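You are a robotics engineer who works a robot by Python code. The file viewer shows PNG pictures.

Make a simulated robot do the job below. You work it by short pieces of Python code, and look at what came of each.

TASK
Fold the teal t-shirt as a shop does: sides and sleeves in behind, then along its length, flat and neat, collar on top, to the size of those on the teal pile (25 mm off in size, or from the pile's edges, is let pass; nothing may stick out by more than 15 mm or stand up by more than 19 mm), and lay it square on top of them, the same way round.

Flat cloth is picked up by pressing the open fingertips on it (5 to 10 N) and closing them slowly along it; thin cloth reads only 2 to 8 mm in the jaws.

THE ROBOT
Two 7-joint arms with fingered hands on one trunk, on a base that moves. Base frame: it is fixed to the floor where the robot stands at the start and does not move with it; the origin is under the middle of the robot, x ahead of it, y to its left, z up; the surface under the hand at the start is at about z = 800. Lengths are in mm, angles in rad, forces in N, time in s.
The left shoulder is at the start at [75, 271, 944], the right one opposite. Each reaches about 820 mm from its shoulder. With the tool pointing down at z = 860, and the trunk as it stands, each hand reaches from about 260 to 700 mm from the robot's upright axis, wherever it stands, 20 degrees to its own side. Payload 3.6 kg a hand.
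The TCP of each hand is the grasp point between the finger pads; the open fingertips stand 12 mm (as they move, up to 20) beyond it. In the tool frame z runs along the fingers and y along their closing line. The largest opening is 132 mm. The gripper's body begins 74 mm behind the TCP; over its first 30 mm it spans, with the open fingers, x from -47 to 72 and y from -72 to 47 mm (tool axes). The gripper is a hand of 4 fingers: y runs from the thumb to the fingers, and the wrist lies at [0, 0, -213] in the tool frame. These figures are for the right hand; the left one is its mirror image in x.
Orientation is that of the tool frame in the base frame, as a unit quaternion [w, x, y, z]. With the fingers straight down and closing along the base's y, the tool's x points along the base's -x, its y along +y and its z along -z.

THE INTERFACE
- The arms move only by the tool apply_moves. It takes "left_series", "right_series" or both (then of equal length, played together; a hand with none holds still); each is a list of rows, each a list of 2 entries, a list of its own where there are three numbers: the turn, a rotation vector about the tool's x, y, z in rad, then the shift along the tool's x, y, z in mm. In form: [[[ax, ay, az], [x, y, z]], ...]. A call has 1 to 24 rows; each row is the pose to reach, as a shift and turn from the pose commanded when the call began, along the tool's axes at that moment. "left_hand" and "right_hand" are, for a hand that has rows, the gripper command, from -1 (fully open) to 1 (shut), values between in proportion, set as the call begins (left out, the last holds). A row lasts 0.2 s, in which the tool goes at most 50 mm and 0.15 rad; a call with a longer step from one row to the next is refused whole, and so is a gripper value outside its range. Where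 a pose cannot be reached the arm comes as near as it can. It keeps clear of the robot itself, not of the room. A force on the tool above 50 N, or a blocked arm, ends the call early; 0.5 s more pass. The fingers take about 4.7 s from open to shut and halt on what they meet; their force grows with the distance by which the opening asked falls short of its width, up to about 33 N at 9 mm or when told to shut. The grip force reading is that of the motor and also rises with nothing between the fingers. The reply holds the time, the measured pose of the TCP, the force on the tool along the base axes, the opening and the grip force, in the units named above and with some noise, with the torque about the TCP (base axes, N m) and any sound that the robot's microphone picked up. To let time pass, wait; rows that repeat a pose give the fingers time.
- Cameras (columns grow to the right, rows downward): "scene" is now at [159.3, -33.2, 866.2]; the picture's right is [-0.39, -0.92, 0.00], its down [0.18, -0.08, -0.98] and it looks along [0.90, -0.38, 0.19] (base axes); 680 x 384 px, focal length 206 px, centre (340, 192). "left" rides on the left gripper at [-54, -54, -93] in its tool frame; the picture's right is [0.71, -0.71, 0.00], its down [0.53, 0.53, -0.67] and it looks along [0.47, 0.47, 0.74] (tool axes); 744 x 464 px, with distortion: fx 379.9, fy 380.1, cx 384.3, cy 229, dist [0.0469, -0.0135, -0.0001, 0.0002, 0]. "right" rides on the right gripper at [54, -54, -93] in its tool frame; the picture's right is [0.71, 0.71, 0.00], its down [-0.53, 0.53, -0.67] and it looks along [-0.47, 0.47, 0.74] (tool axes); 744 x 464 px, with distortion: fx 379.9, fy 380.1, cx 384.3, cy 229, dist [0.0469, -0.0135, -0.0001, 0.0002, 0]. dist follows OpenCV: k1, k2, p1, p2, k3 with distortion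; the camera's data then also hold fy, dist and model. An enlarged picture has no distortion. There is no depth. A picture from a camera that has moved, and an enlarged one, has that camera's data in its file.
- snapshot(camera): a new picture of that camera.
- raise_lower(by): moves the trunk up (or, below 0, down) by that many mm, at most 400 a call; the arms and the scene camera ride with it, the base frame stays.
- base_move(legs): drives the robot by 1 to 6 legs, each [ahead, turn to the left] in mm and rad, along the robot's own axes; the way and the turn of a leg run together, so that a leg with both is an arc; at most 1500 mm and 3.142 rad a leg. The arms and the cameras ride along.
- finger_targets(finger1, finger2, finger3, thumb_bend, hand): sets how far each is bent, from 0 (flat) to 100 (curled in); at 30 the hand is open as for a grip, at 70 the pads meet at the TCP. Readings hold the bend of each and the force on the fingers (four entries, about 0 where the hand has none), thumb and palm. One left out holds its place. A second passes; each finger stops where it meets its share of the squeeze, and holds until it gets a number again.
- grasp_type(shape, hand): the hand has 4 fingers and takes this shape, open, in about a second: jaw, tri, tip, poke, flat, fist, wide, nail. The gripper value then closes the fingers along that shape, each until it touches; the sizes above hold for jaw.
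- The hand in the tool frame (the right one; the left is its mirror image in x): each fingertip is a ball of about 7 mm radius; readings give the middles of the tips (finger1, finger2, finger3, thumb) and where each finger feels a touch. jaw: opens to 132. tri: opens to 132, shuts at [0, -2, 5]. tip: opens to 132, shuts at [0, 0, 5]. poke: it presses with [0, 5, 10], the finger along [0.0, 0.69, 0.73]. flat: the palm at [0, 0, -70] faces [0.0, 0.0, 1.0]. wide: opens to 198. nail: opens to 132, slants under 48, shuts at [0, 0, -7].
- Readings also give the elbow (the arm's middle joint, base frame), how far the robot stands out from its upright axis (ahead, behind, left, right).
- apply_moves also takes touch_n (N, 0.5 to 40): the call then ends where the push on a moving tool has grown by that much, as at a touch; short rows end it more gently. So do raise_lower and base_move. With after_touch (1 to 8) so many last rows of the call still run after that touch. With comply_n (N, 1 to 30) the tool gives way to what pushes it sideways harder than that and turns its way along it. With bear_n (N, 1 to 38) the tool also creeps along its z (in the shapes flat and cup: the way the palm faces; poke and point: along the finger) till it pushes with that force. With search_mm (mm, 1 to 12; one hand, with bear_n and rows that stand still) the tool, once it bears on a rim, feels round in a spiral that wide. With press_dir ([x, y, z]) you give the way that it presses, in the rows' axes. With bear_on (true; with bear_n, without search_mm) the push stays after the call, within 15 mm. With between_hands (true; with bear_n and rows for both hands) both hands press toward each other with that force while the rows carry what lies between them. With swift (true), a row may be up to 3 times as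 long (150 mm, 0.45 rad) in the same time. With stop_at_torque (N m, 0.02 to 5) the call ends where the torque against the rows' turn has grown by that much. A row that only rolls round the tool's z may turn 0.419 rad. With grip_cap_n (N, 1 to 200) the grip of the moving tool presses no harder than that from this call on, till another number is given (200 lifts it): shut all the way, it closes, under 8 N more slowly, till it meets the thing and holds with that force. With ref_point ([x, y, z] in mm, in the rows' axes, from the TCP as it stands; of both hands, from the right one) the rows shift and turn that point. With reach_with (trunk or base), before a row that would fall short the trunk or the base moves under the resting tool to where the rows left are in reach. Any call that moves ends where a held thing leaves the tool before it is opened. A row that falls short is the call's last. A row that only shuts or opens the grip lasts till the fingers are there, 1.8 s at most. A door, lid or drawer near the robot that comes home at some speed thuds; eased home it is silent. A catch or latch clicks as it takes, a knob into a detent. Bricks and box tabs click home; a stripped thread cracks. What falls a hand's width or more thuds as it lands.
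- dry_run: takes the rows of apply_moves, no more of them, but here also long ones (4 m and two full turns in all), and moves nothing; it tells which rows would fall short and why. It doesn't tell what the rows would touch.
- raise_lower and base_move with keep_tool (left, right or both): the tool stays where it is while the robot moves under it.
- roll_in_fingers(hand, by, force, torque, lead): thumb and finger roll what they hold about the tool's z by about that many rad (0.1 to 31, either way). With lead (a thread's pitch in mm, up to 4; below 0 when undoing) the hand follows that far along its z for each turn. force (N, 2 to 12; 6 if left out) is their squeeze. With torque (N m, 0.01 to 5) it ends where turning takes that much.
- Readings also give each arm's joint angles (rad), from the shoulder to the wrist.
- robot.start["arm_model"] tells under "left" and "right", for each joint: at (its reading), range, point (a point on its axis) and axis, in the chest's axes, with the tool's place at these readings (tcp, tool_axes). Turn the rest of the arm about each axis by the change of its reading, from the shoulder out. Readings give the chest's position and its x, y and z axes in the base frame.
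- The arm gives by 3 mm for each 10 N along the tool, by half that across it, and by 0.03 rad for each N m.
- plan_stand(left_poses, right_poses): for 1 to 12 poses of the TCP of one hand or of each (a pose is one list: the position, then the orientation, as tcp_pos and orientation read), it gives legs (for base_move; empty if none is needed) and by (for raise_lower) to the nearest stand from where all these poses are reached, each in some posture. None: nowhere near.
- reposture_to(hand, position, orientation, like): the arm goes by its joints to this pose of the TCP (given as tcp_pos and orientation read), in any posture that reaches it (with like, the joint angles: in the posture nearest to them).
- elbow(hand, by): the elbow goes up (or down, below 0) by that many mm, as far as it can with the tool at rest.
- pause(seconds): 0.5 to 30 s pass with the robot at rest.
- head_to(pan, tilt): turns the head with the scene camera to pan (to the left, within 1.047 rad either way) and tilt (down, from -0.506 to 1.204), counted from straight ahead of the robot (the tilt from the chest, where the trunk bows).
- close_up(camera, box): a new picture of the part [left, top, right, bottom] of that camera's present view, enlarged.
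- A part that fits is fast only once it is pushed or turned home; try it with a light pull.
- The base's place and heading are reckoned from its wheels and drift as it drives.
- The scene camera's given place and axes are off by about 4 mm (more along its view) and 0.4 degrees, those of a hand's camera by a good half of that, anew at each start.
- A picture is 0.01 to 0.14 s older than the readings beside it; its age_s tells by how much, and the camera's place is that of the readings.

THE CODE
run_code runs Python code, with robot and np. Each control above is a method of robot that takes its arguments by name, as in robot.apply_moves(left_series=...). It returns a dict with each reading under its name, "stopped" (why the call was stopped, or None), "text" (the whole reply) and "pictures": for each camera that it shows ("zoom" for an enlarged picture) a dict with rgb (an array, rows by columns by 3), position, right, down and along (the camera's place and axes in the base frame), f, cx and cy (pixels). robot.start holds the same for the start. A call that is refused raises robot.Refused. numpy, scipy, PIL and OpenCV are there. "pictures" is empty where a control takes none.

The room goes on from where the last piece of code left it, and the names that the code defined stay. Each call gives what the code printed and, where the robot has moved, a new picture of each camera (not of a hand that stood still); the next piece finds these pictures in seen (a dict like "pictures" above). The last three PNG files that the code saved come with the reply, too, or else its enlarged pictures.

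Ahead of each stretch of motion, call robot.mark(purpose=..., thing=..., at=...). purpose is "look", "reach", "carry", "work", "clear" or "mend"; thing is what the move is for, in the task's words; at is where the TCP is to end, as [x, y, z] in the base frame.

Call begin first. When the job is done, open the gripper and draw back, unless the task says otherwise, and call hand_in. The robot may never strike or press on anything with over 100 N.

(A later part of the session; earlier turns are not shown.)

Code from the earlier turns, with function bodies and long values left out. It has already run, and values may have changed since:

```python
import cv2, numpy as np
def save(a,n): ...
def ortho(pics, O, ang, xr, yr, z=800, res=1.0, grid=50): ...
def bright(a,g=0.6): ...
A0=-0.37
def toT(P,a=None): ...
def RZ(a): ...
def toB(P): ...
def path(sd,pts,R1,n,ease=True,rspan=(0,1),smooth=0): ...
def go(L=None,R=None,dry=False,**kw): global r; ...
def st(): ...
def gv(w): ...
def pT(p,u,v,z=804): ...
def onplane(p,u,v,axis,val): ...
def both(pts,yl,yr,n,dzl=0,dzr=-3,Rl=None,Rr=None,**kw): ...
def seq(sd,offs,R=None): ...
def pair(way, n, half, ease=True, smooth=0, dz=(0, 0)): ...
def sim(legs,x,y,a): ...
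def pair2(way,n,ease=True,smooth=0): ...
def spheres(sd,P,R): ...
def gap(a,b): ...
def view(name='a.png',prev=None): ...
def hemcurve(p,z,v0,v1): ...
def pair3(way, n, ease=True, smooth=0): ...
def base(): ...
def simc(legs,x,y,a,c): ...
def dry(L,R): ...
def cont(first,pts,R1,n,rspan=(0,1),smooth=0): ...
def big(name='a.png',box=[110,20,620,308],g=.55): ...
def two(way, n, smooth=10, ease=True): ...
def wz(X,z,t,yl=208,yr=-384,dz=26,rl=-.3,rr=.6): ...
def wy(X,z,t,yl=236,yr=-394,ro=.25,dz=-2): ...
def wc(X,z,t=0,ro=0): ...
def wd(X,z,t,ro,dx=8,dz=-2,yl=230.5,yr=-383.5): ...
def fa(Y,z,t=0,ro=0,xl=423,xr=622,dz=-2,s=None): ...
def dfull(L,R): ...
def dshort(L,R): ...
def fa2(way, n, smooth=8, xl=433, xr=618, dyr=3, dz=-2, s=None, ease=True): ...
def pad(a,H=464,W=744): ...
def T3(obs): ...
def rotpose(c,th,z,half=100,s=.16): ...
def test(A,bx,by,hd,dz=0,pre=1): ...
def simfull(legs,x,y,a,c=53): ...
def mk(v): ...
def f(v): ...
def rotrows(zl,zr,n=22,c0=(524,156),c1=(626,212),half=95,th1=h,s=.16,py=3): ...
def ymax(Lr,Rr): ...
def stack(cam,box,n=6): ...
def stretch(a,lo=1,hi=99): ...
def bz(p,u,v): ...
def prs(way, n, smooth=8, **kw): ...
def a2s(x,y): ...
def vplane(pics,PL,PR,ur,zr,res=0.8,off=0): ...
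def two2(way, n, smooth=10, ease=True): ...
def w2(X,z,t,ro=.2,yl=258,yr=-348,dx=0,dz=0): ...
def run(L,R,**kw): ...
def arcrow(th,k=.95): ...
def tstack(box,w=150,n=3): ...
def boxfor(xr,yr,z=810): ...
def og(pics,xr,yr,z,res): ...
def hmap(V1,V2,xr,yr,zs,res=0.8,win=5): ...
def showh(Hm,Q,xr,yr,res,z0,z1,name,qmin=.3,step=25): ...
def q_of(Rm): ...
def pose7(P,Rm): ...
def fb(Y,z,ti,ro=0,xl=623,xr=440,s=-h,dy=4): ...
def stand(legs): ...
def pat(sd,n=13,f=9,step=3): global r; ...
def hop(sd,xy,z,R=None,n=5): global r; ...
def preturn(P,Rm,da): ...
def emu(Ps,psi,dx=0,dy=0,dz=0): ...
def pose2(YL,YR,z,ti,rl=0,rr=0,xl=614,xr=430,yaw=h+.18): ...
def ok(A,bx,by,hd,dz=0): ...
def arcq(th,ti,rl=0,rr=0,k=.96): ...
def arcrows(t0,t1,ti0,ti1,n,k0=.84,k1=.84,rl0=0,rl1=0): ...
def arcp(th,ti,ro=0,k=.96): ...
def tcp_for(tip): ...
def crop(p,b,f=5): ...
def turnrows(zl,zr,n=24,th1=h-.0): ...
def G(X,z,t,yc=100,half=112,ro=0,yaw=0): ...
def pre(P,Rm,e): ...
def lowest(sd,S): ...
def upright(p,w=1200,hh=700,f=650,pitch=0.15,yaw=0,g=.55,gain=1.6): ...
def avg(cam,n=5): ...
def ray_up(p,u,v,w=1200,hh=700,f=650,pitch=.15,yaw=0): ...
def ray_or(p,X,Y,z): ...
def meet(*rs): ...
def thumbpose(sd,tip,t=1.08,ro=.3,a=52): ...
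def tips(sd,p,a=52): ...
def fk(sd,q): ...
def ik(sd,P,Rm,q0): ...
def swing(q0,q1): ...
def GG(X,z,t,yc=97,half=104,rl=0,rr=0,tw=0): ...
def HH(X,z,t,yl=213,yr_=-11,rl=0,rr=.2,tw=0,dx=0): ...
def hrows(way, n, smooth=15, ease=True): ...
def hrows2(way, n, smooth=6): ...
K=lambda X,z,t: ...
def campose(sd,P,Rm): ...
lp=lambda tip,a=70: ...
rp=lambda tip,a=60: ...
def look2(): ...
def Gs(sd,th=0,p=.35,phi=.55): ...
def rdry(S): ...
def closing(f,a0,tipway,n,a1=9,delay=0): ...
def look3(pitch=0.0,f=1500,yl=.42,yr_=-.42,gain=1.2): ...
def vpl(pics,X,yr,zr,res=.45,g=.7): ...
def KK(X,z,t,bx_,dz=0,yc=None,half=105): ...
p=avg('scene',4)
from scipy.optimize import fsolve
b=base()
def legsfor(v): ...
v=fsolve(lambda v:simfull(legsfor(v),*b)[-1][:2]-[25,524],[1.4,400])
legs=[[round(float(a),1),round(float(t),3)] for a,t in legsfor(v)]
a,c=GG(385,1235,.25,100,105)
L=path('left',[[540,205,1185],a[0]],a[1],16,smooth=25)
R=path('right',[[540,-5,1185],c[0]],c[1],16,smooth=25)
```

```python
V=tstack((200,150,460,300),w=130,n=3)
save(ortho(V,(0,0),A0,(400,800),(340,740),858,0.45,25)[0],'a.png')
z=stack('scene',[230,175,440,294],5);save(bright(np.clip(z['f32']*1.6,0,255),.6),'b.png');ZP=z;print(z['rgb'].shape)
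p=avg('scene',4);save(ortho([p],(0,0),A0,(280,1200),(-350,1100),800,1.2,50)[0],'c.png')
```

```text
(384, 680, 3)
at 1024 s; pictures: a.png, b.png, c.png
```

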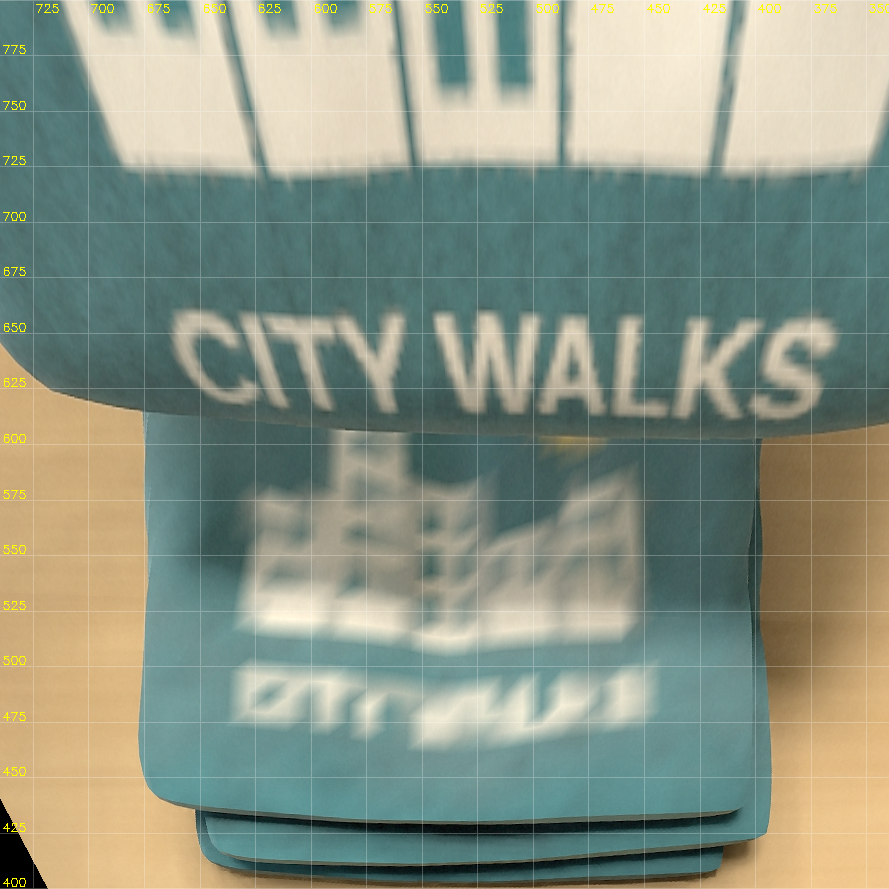

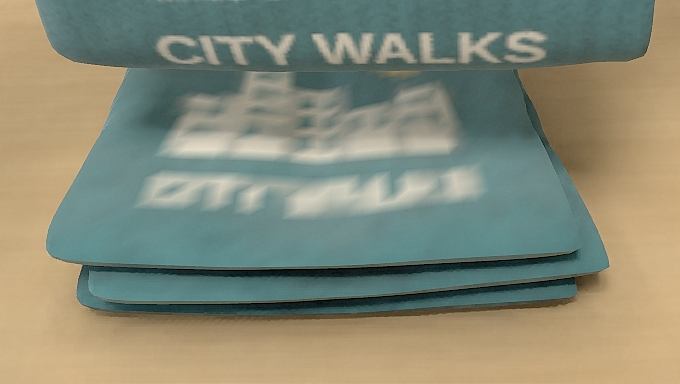

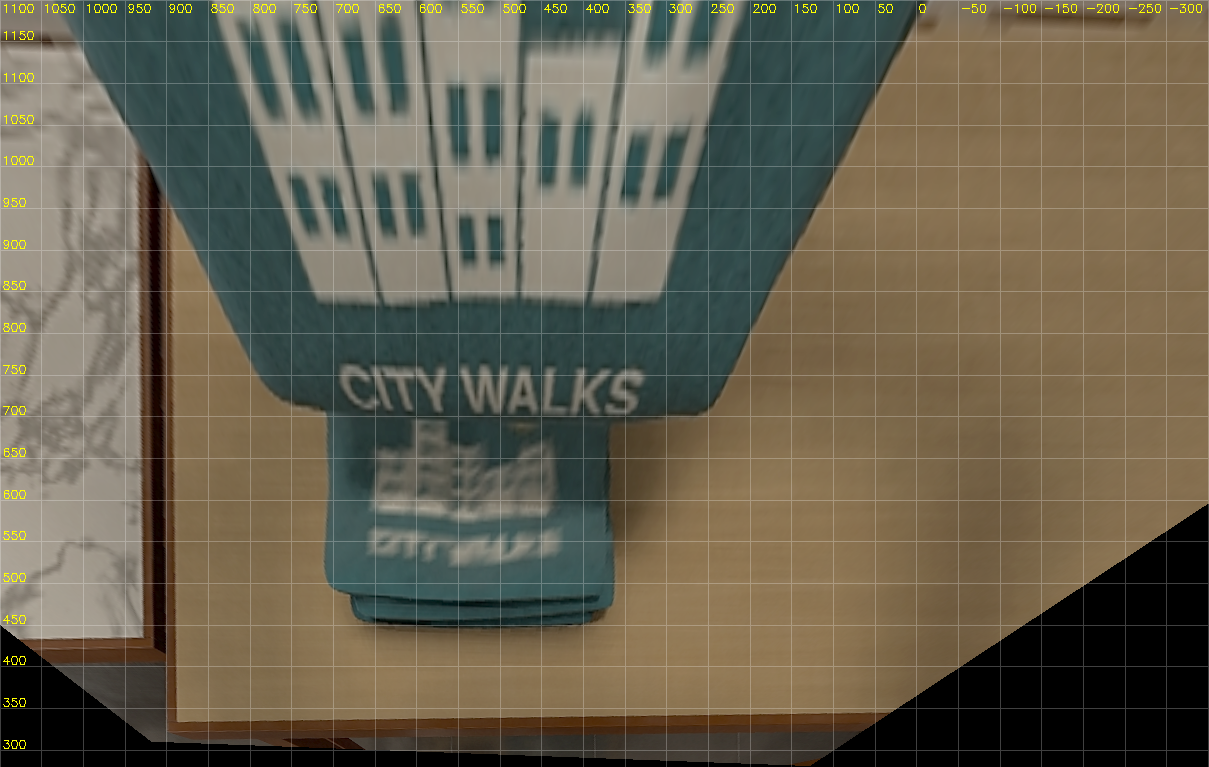

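```python
V2=tstack((170,0,490,215),w=170,n=2)
print(toT(V2[0]['position']))
save(vpl(V2,490,(340,730),(900,1200),res=.4),'a.png')
for (u,v) in [(48,250),(578,252),(90,293),(608,268),(78,300),(576,294),(340,268),(340,302),(340,312)]:
    print((u,v),[pT(ZP,u,v,z)[:2].tolist() for z in (855,835,815)])
```

```text
[ 208.29138135  527.09102673 1115.7       ]
(48, 250) [[448.8, 674.4], [467.2, 685.7], [485.7, 697.0]]
(578, 252) [[437.5, 406.5], [455.1, 397.2], [472.7, 387.9]]
(90, 293) [[421.4, 645.2], [437.8, 654.2], [454.1, 663.3]]
(608, 268) [[427.0, 395.0], [443.7, 384.8], [460.5, 374.7]]
(78, 300) [[417.6, 649.6], [433.7, 659.0], [449.7, 668.4]]
(576, 294) [[412.3, 415.6], [428.0, 407.0], [443.6, 398.5]]
(340, 268) [[431.9, 526.7], [449.0, 526.7], [466.2, 526.7]]
(340, 302) [[412.0, 527.1], [427.6, 527.1], [443.2, 527.1]]
(340, 312) [[406.5, 527.2], [421.7, 527.2], [436.9, 527.2]]
at 1024 s; pictures: a.png
```

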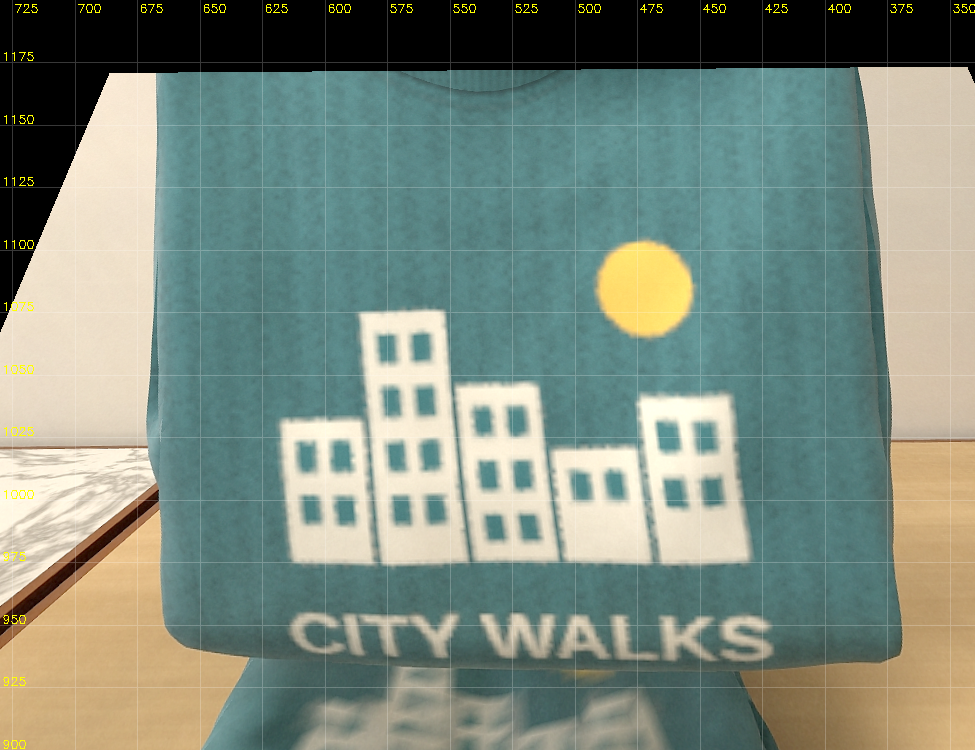

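```python
a,c=GG(434,1166,.2,550,105)
L=path('left',[[440,655,1205],a[0]],a[1],14,smooth=20);R=path('right',[[438,445,1205],c[0]],c[1],14,smooth=20)
print(dshort(L,R))
# check the first half of the lay from this stand, and the second from further in
A1=[GG(434+d,1166-d,.2-d*.0008,548,105) for d in (0,50,100,150,180)]
print(dshort([x[0] for x in A1],[x[1] for x in A1]))
A2=[GG(X,z,t,541,105) for X,z,t in [(590,1010,.08),(660,945,0),(731,887,-.15),(760,887,-.05),(805,900,.15)]]
for bx,dz in [(165,0),(175,0),(165,-60),(175,-60),(175,-90)]: print(bx,dz,test(A2,bx,528,0,dz))
robot.mark(purpose='carry',thing='folded teal t-shirt onto the teal pile',at=toB([731,541,887]).round().tolist())
run(L,R)
z=stack('scene',[215,170,465,311],4);save(bright(np.clip(z['f32']*1.6,0,255),.6),'b.png');Z1=z
```

```text
every row is in reach
every row is in reach
165 0 right row 4, 5  row 4: the arm is stretched short by 7.0 mm and 0.017 rad
175 0 every row is in reach
165 -60 every row is in reach
175 -60 every row is in reach
175 -90 every row is in reach
t 1027.6 stopped None chest [234.1, 481.3, 1218.1]
  left [ 434.3  654.9 1165.7] z [ 0.2   0.   -0.98] y [ 0.98 -0.    0.2 ] F [ 0.6 -1.  -0.5] open 0.0 grip 32.7 ff [0.0, 0.1, 0.2, 0.0, 0.0, 0.0]
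  right [ 434.7  444.6 1165.2] z [ 0.2  -0.   -0.98] y [0.98 0.   0.2 ] F [ 0.3  0.6 -1.2] open 0.0 grip 33.1 ff [0.0, 0.0, 0.0, 0.0, 0.0, 0.1]
  > left joints allow a turn about the tool's z of: [1.222, -5.236]
  > right joints allow a turn about the tool's z of: [1.396, -4.538]
  > stops so far: 1
at 1028 s; pictures: scene, right, left, b.png
```

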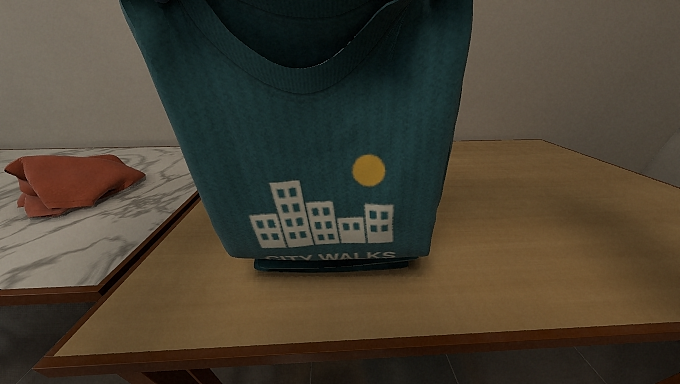

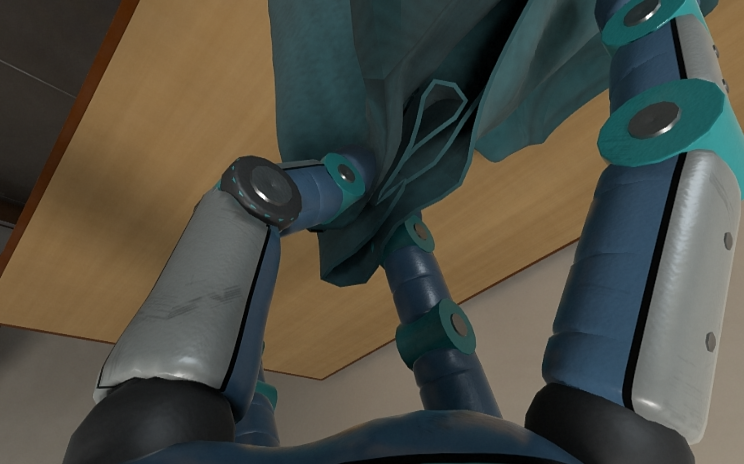

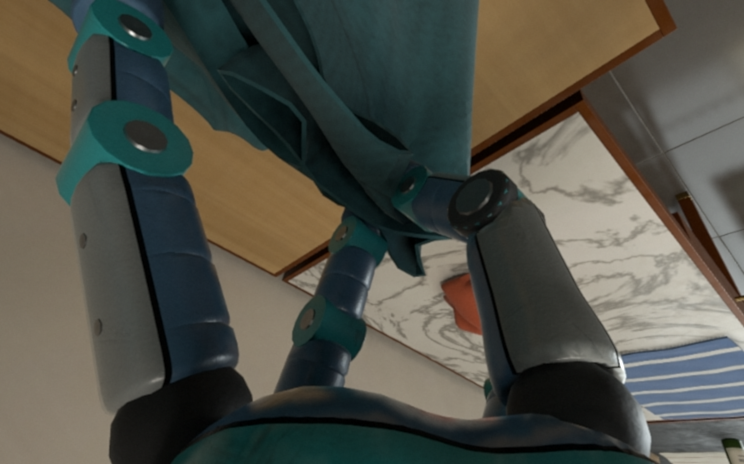

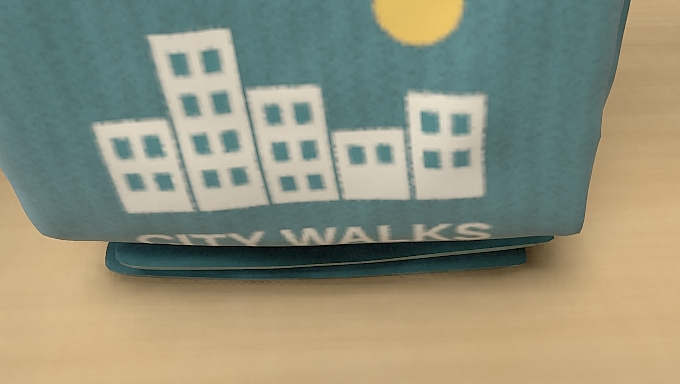

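```python
st();print(base())
Z1=stack('scene',[205,170,455,311],4);save(bright(np.clip(Z1['f32']*1.6,0,255),.6),'b.png')
V2=tstack((150,60,490,300),w=170,n=2)
save(vpl(V2,420,(360,720),(820,1100),res=.38),'a.png')
```

```text
t 1027.6 stopped None chest [234.1, 481.3, 1218.1]
  left [ 434.3  654.9 1165.7] z [ 0.2   0.   -0.98] y [ 0.98 -0.    0.2 ] F [ 0.6 -1.  -0.5] open 0.0 grip 32.7 ff [0.0, 0.1, 0.2, 0.0, 0.0, 0.0]
  right [ 434.7  444.6 1165.2] z [ 0.2  -0.   -0.98] y [0.98 0.   0.2 ] F [ 0.3  0.6 -1.2] open 0.0 grip 33.1 ff [0.0, 0.0, 0.0, 0.0, 0.0, 0.1]
  > left joints allow a turn about the tool's z of: [1.222, -5.236]
  > right joints allow a turn about the tool's z of: [1.396, -4.538]
  > stops so far: 1
(np.float64(39.8), np.float64(528.5), -0.037)
at 1028 s; pictures: b.png, a.png
```

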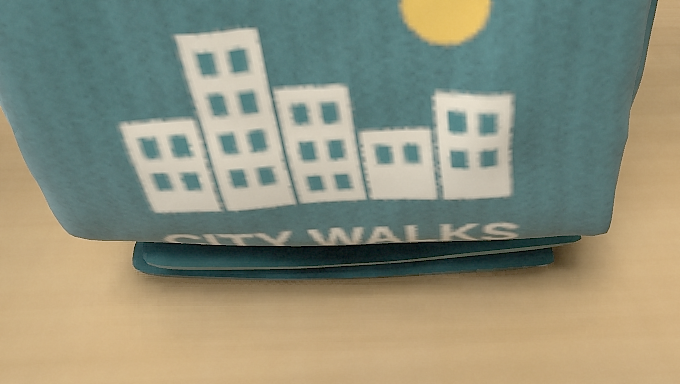

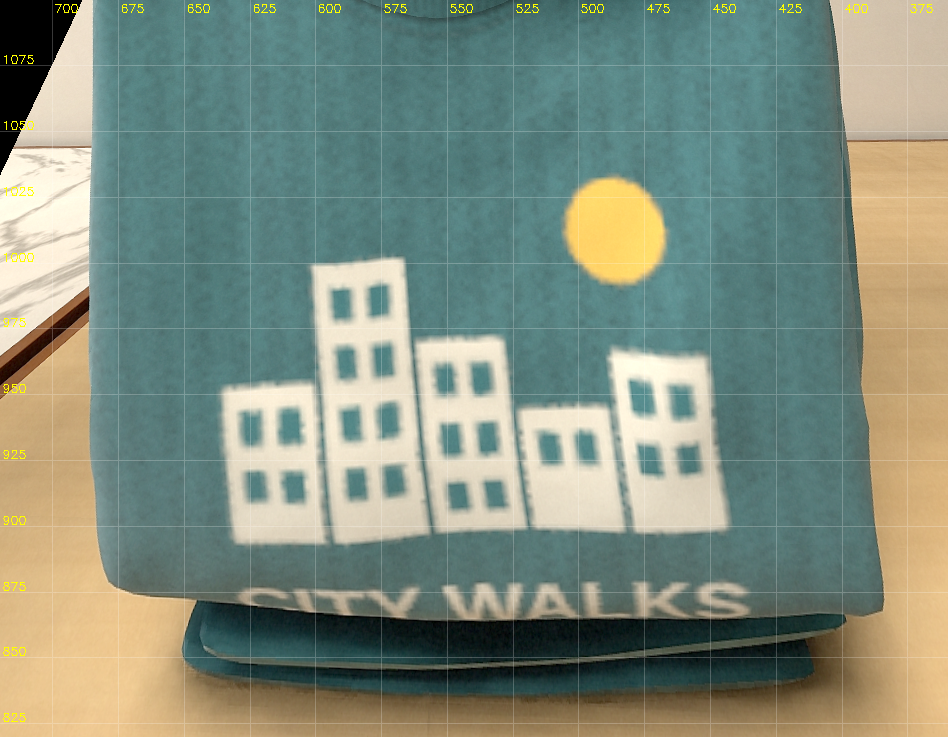

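```python
def lay(way,n,smooth=8):
    # way rows: X,z,tilt,yc,half,skew(left X minus mean)
    W=np.array(way,float);D=np.diff(W,axis=0)
    d=np.r_[0,np.cumsum(np.sqrt((D[:,[0,1,3,4,5]]**2).sum(1)+(150*D[:,2])**2)+1e-6)]
    v=np.minimum(1,np.minimum(np.arange(1,n+1),np.arange(n,0,-1))/3.);t=np.cumsum(v)/v.sum();L=[];R=[]
    for u in t:
        w=min(smooth,u*d[-1],(1-u)*d[-1]);ss=u*d[-1]+np.linspace(-w,w,9)
        q=[np.interp(ss,d,W[:,i]).mean() for i in range(6)]
        a,c=GG(*q[:5]);L.append((a[0]+[q[5],0,0],a[1]));R.append((c[0]-[q[5],0,0],c[1]))
    return L,R
L,R=lay([[434.5,1165.5,.2,550,105,0],[434,1152,.2,552,105,0],[462,1125,.18,552,105,0],[502,1092,.15,551,105,0],[582,1014,.08,548,105,0]],22)
run(L,R)
V2=tstack((200,130,470,300),w=140,n=2)
save(ortho(V2,(0,0),A0,(400,620),(340,740),865,0.4,25)[0],'a.png')
Z1=stack('scene',[205,150,455,291],4);save(bright(np.clip(Z1['f32']*1.6,0,255),.6),'b.png')
```

```text
t 1032.9 stopped None chest [234.5, 480.9, 1218.8]
  left [ 581.9  653.8 1013.4] z [ 0.07  0.   -1.  ] y [1.   0.01 0.07] F [ 0.2 -0.6  0.2] open 0.0 grip 33.3 ff [0.0, 0.0, 0.0, 0.0, 0.0, 0.1]
  right [ 581.6  442.8 1014.9] z [ 0.08  0.   -1.  ] y [1.   0.   0.08] F [ 0.2  0.4 -0.8] open 0.0 grip 32.9 ff [0.0, 0.0, 0.0, 0.1, 0.0, 0.0]
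  > left joints allow a turn about the tool's z of: [0.873, -5.585]
  > right joints allow a turn about the tool's z of: [1.92, -4.014]
  > stops so far: 1
at 1035 s; pictures: scene, right, left, a.png, b.png
```

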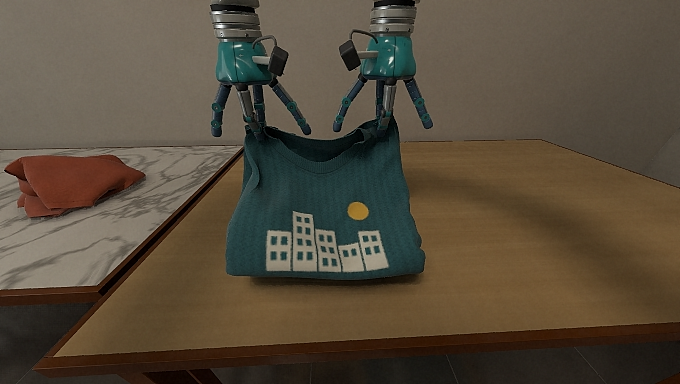

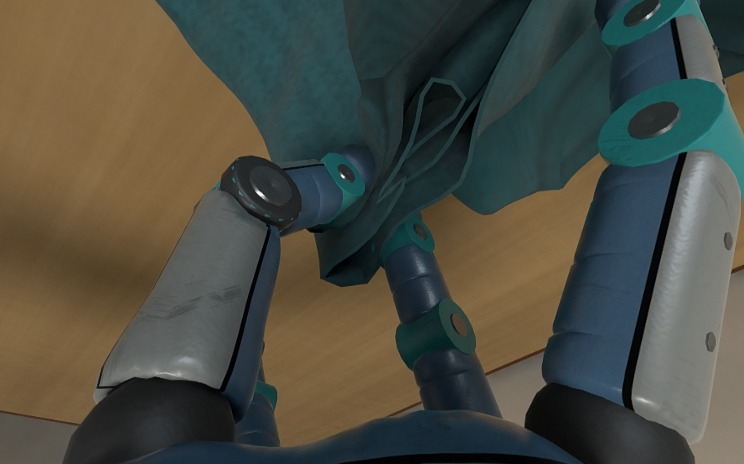

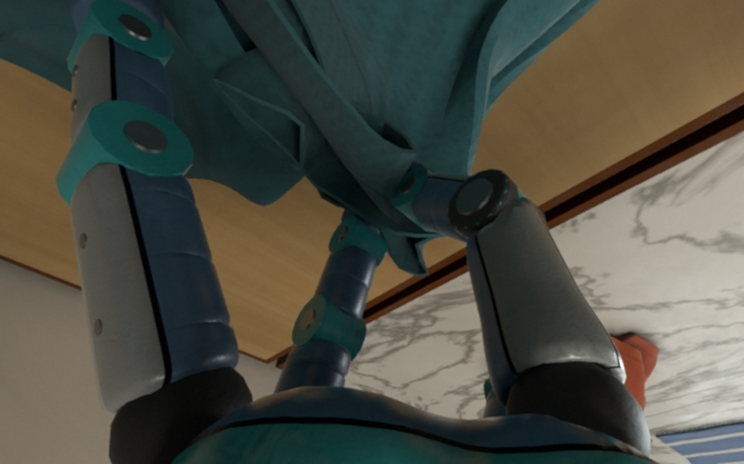

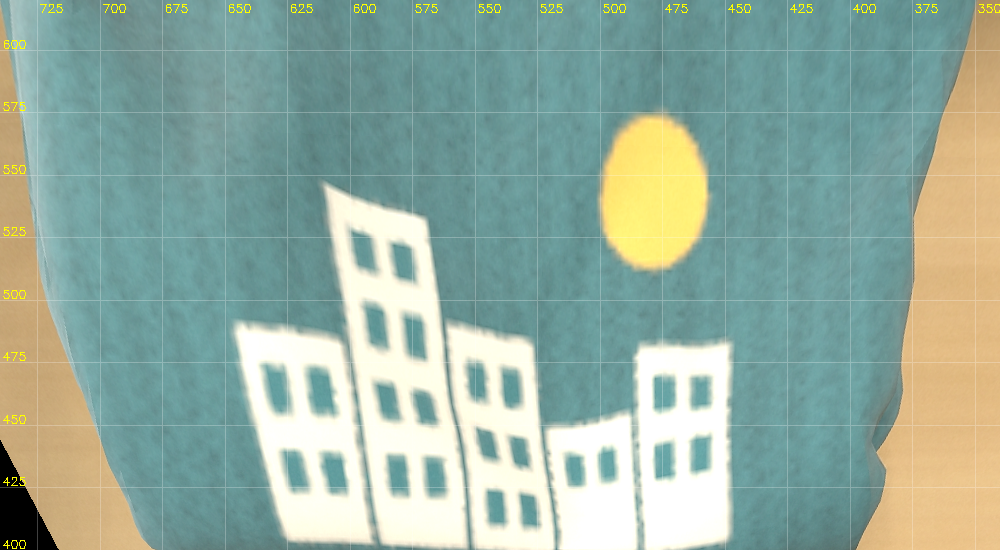

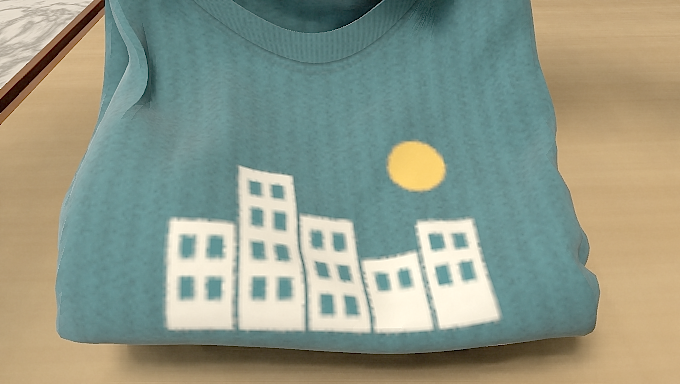

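```python
st();print(base())
Z1=stack('scene',[205,180,455,321],5);save(cv2.resize(bright(np.clip(Z1['f32']*1.6,0,255),.6),None,fx=2,fy=2,interpolation=cv2.INTER_CUBIC),'b.png')
for (u,v) in [(60,255),(598,245),(340,271),(165,248),(500,238)]:
    print((u,v),[pT(Z1,u,v,z)[:2].tolist() for z in (870,855,840,825)])
Z2=stack('scene',[205,90,455,231],4);save(cv2.resize(bright(np.clip(Z2['f32']*1.6,0,255),.6),None,fx=2,fy=2,interpolation=cv2.INTER_CUBIC),'a.png')
```

```text
t 1032.9 stopped None chest [234.5, 480.9, 1218.8]
  left [ 581.9  653.8 1013.4] z [ 0.07  0.   -1.  ] y [1.   0.01 0.07] F [ 0.2 -0.6  0.2] open 0.0 grip 33.3 ff [0.0, 0.0, 0.0, 0.0, 0.0, 0.1]
  right [ 581.6  442.8 1014.9] z [ 0.08  0.   -1.  ] y [1.   0.   0.08] F [ 0.2  0.4 -0.8] open 0.0 grip 32.9 ff [0.0, 0.0, 0.0, 0.1, 0.0, 0.0]
  > left joints allow a turn about the tool's z of: [0.873, -5.585]
  > right joints allow a turn about the tool's z of: [1.92, -4.014]
  > stops so far: 1
(np.float64(39.8), np.float64(528.5), -0.037)
(60, 255) [[397.6, 677.1], [409.2, 686.2], [420.7, 695.3], [432.3, 704.5]]
(598, 245) [[393.6, 400.6], [404.9, 392.9], [416.2, 385.2], [427.5, 377.5]]
(340, 271) [[383.3, 534.4], [393.9, 534.8], [404.6, 535.2], [415.2, 535.7]]
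(165, 248) [[399.9, 624.7], [411.6, 630.7], [423.3, 636.6], [435.0, 642.5]]
(500, 238) [[399.8, 450.4], [411.5, 445.8], [423.1, 441.1], [434.8, 436.4]]
at 1037 s; pictures: b.png, a.png
```

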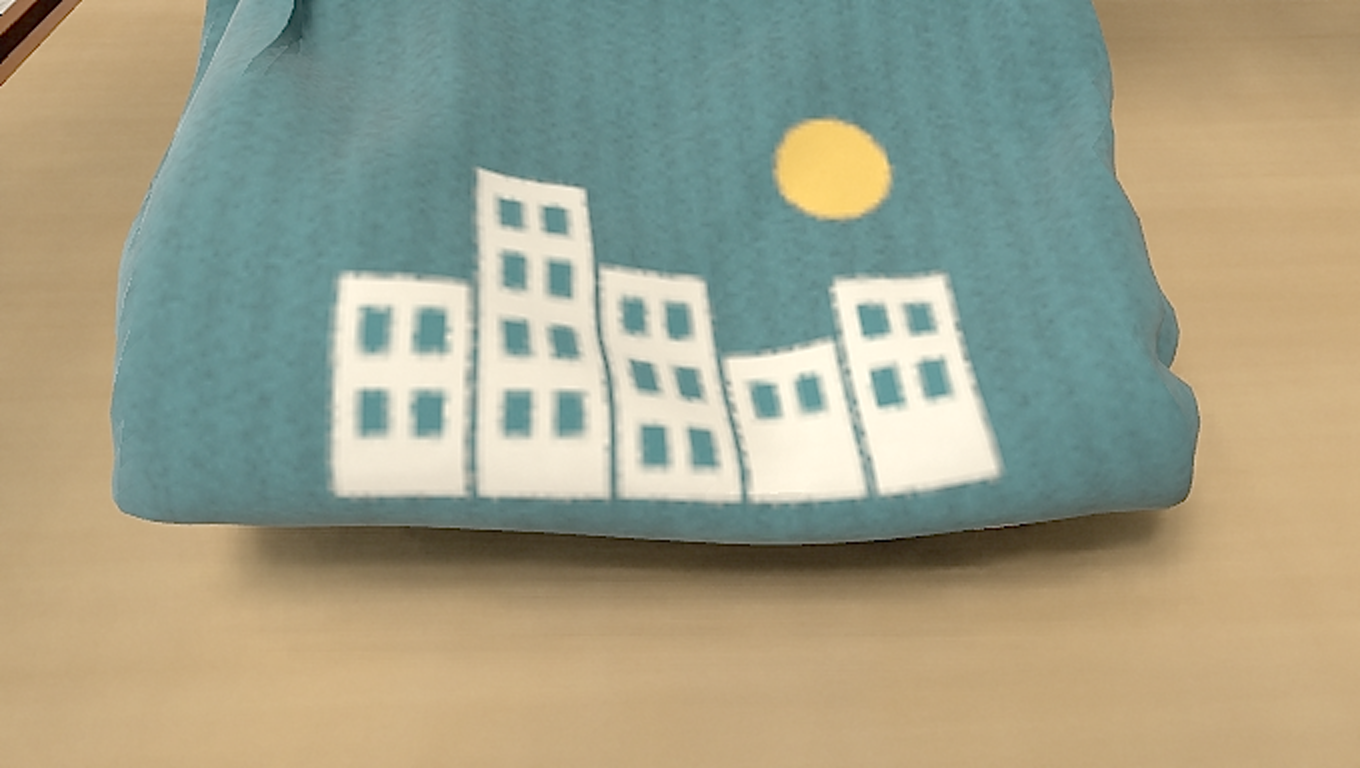

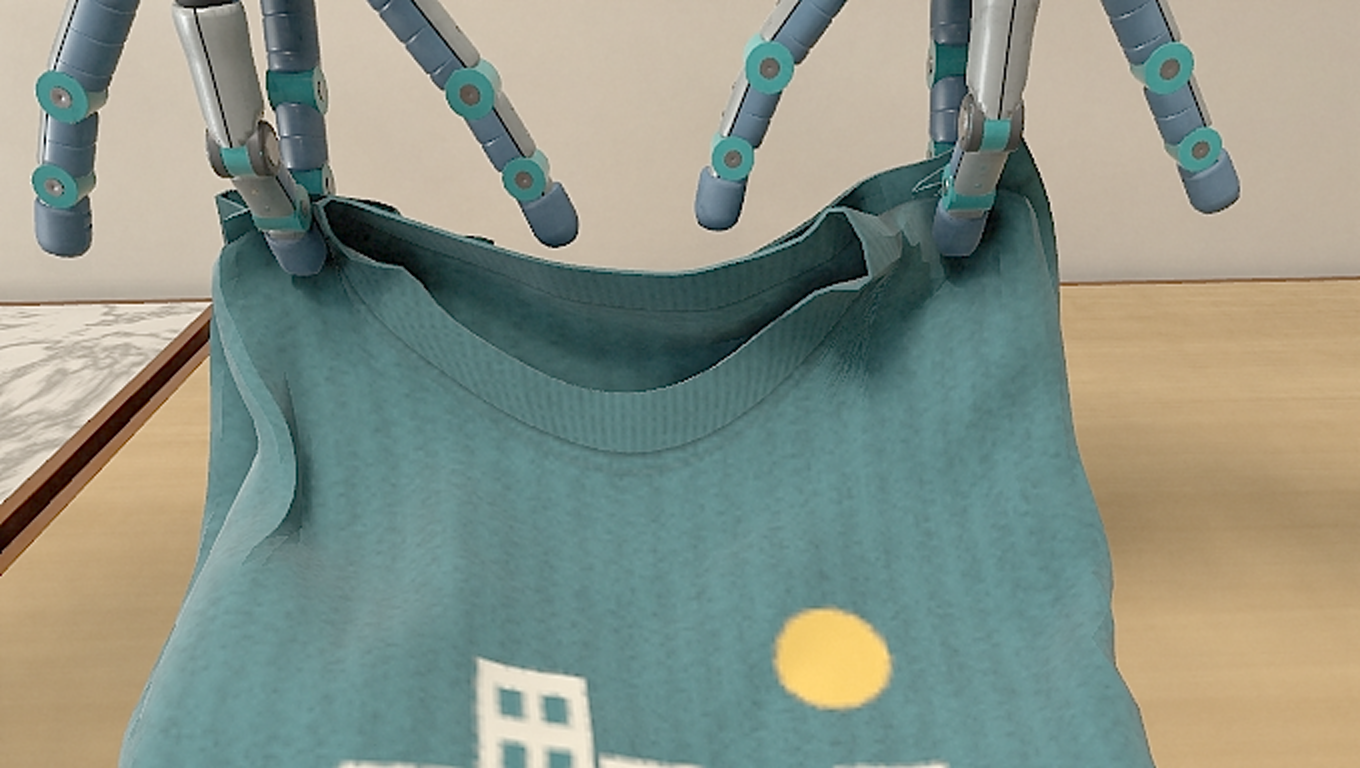

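```python
r=robot.base_move(legs=[[134,0.037]],keep_tool='both');st();print(base())
r=robot.head_to(pan=0.0,tilt=0.85)
A2=lay([[582,1014,.08,548,105,0],[660,940,0,545,105,0],[728,890,-.15,541,105,0]],16)
print(dshort(*A2))
```

```text
t 1040.4 stopped None chest [356.8, 428.9, 1217.9]
  left [ 580.9  653.6 1013.1] z [ 0.08  0.   -1.  ] y [1.   0.01 0.08] F [ 0.5 -0.8 -0.2] open 0.0 grip 32.9 ff [0.0, 0.1, 0.0, 0.0, 0.0, 0.0]
  right [ 581.   442.4 1015. ] z [ 0.08  0.   -1.  ] y [ 1.   -0.01  0.08] F [ 0.4  0.6 -0.9] open 0.0 grip 33.6 ff [0.0, 0.0, 0.0, 0.0, 0.0, 0.0]
  > stops so far: 1
(np.float64(173.6), np.float64(526.1), -0.001)
every row is in reach
at 1042 s; pictures: scene
```

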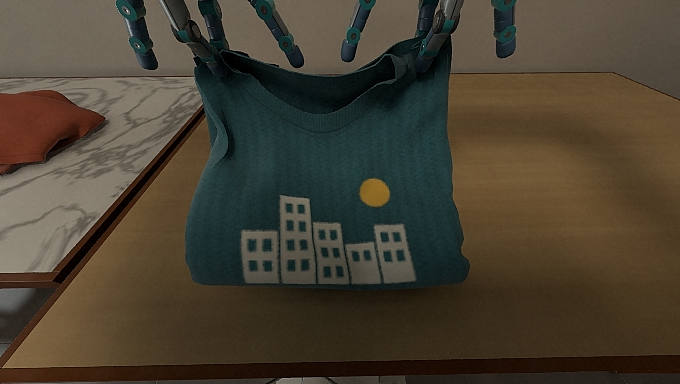

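```python
Z3=stack('scene',[175,140,485,315],4);save(cv2.resize(bright(np.clip(Z3['f32']*1.6,0,255),.6),None,fx=2,fy=2,interpolation=cv2.INTER_CUBIC),'b.png')
print(toT(Z3['position']))
p=avg('scene',4);save(ortho([p],(0,0),A0,(300,900),(200,950),800,.8,50)[0],'c.png')
```

```text
[ 328.89888488  528.0708698  1089.7       ]
at 1042 s; pictures: b.png, c.png
```

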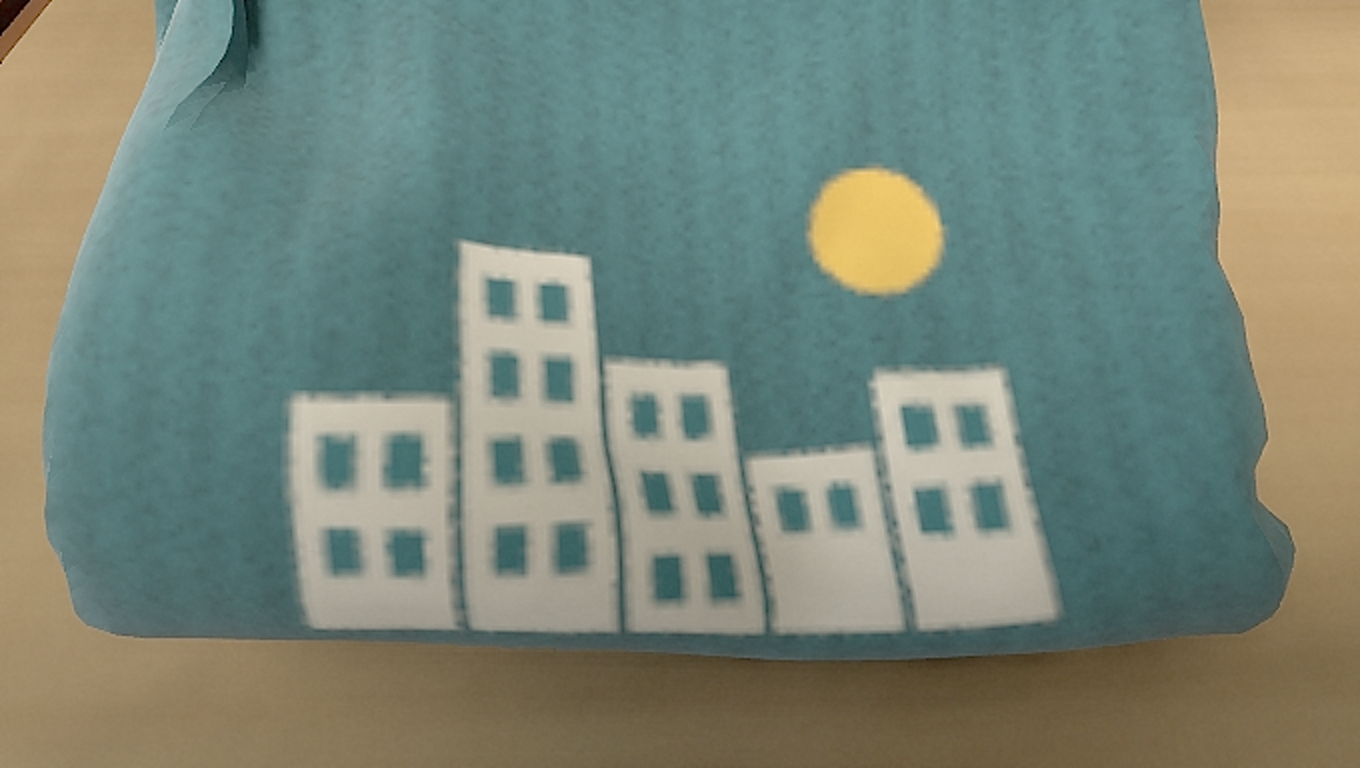

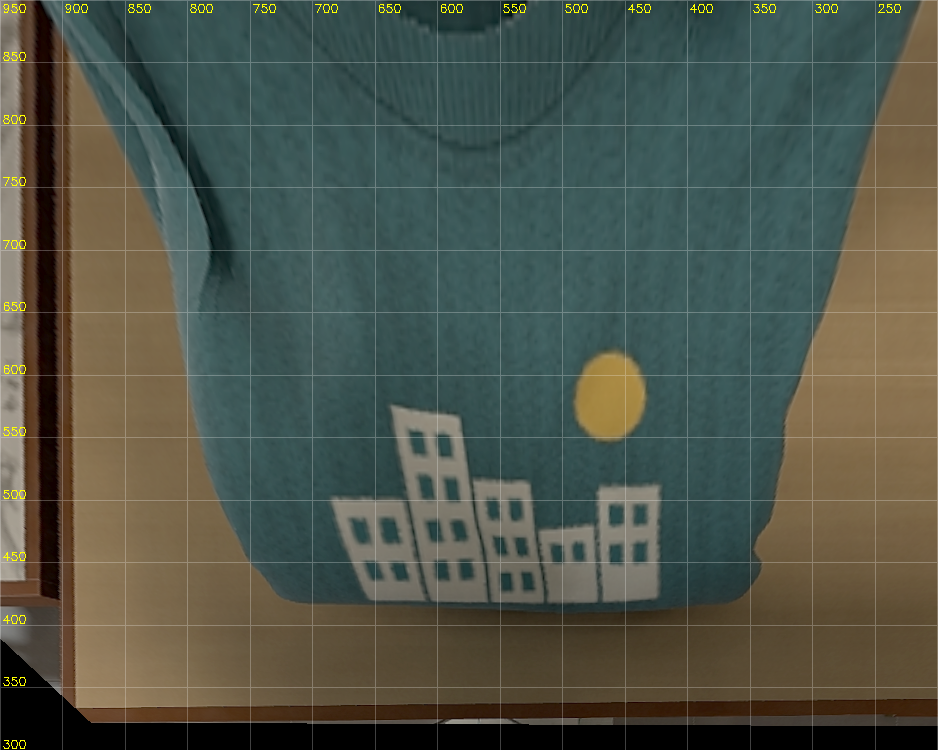

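```python
M=[((334,497),(307,627)),((1001,475),(1059,620)),((742,498),(764,631)),((340,273),(293,396)),((946,274),(1004,367)),((478,168),(459,241)),((832,168),(876,231)),((727,358),(747,458))]
for a,c in M: print(T3([(Z1,a[0]/2,a[1]/2),(Z3,c[0]/2,c[1]/2)]))
```

```text
(array([397. , 622.8, 873.6]), array([0.6, 0.6]))
(array([398.1, 450.5, 872.7]), array([0.4, 0.4]))
(array([397.9, 518.3, 866.8]), array([0., 0.]))
(array([431.8, 621.7, 917.4]), array([0.1, 0.1]))
(array([455.5, 455.4, 890.3]), array([0.4, 0.4]))
(array([475.1, 593.1, 918.4]), array([0.3, 0.3]))
(array([490.8, 486. , 903.6]), array([0.2, 0.2]))
(array([437.1, 521.3, 877.1]), array([0.3, 0.3]))
at 1042 s; pictures: none, as the robot has not moved
```

```python
L,R=lay([[581,1014,.08,548,105,0],[622,984,.03,546,105,0],[672,940,-.05,543,105,0],[712,903,-.15,541,105,0]],20)
run(L,R)
V=tstack((180,60,500,290),w=170,n=2)
save(ortho(V,(0,0),A0,(380,800),(340,740),872,0.45,25)[0],'a.png')
Z4=stack('scene',[150,70,510,273],4);save(cv2.resize(bright(np.clip(Z4['f32']*1.6,0,255),.6),None,fx=2,fy=2,interpolation=cv2.INTER_CUBIC),'b.png')
```

```text
t 1046.7 stopped None chest [356.4, 429.1, 1217.9]
  left [712.4 646.1 903.1] z [-0.15 -0.   -0.99] y [ 0.99  0.   -0.15] F [-0.5 -1.1  0.4] open 0.0 grip 33.2 ff [0.0, 0.0, 0.1, 0.0, 0.1, 0.0]
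  right [711.7 436.7 902.8] z [-0.15 -0.   -0.99] y [ 0.99 -0.   -0.15] F [-0.2  0.2 -0.5] open 0.0 grip 33.0 ff [0.0, 0.0, 0.0, 0.0, 0.1, 0.0]
  > left joints allow a turn about the tool's z of: [0.524, -5.76]
  > right joints allow a turn about the tool's z of: [2.269, -3.665]
  > stops so far: 1
at 1048 s; pictures: scene, right, left, a.png, b.png
```

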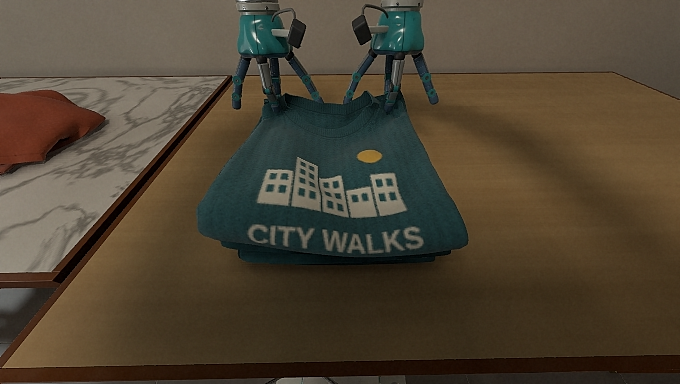

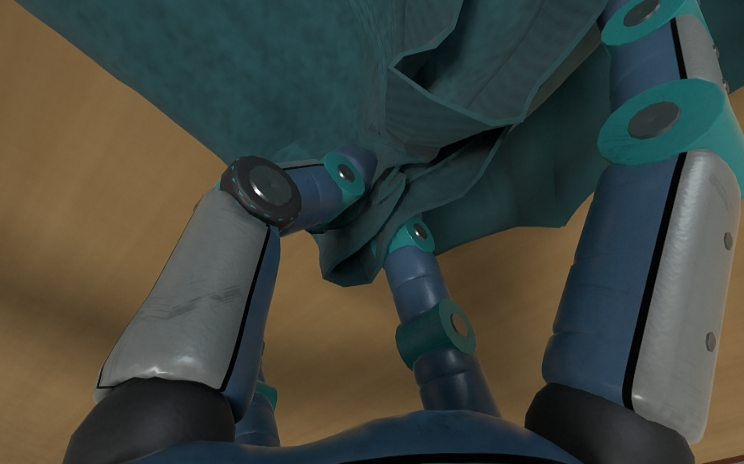

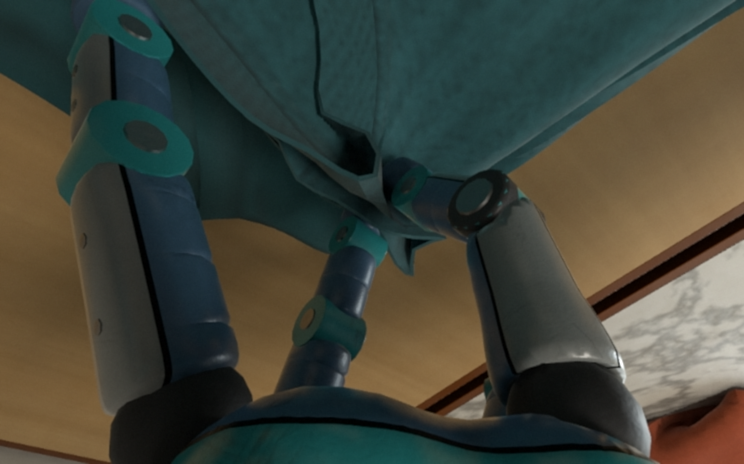

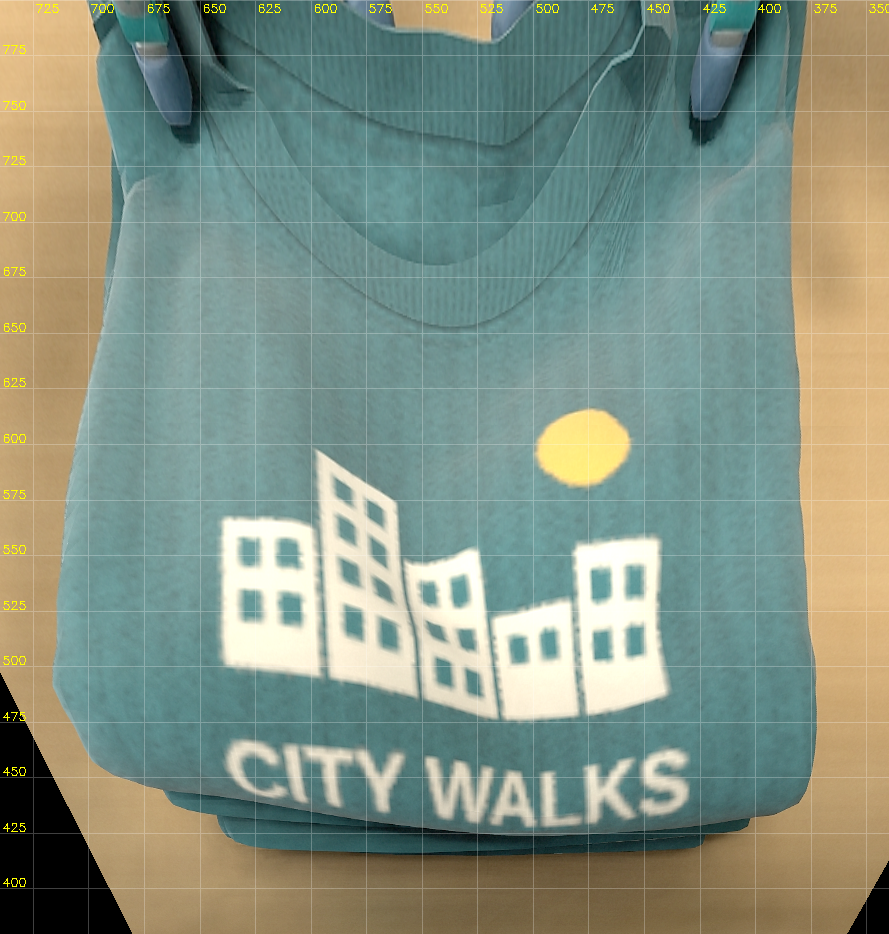

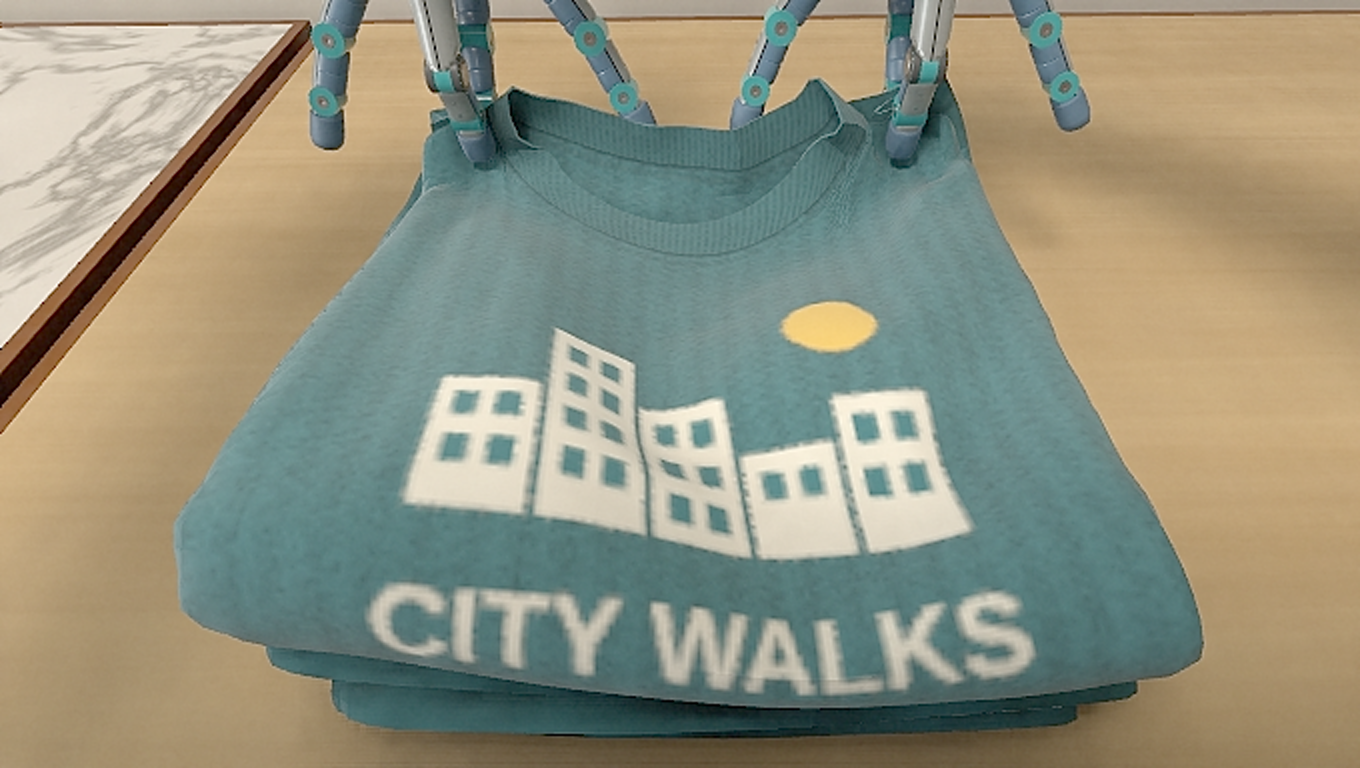

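```python
L,R=lay([[712,903,-.15,541,105,0],[724,895,-.15,540,105,-1],[734,888,-.15,539,105,-2]],8)
run(L,R)
V=tstack((180,60,500,290),w=170,n=2)
save(ortho(V,(0,0),A0,(380,830),(340,740),885,0.45,25)[0],'a.png')
Z4=stack('scene',[150,70,510,273],4);save(cv2.resize(bright(np.clip(Z4['f32']*1.6,0,255),.6),None,fx=2,fy=2,interpolation=cv2.INTER_CUBIC),'b.png')
HL=avg('left',3);HR=avg('right',3)
save(np.hstack([ortho([HL],(0,0),A0,(600,850),(500,760),862,0.4,25)[0],ortho([HR],(0,0),A0,(600,850),(320,580),862,0.4,25)[0]]),'c.png')
```

```text
t 1050.1 stopped None chest [355.5, 429.7, 1217.8]
  left [731.2 644.  889.1] z [-0.15  0.   -0.99] y [ 0.99 -0.01 -0.15] F [-1.3 -0.6  2.8] open 0.0 grip 33.2 ff [0.0, 0.0, 0.1, 0.1, 0.0, 0.1]
  right [735.8 434.2 888.9] z [-0.16 -0.   -0.99] y [ 0.99 -0.   -0.16] F [-1.7  0.1  1.9] open 0.0 grip 32.9 ff [0.0, 0.0, 0.1, 0.0, 0.0, 0.0]
  > left joints allow a turn about the tool's z of: [0.349, -5.76]
  > right joints allow a turn about the tool's z of: [2.443, -3.491]
  > stops so far: 1
at 1054 s; pictures: scene, right, left, a.png, b.png, c.png
```

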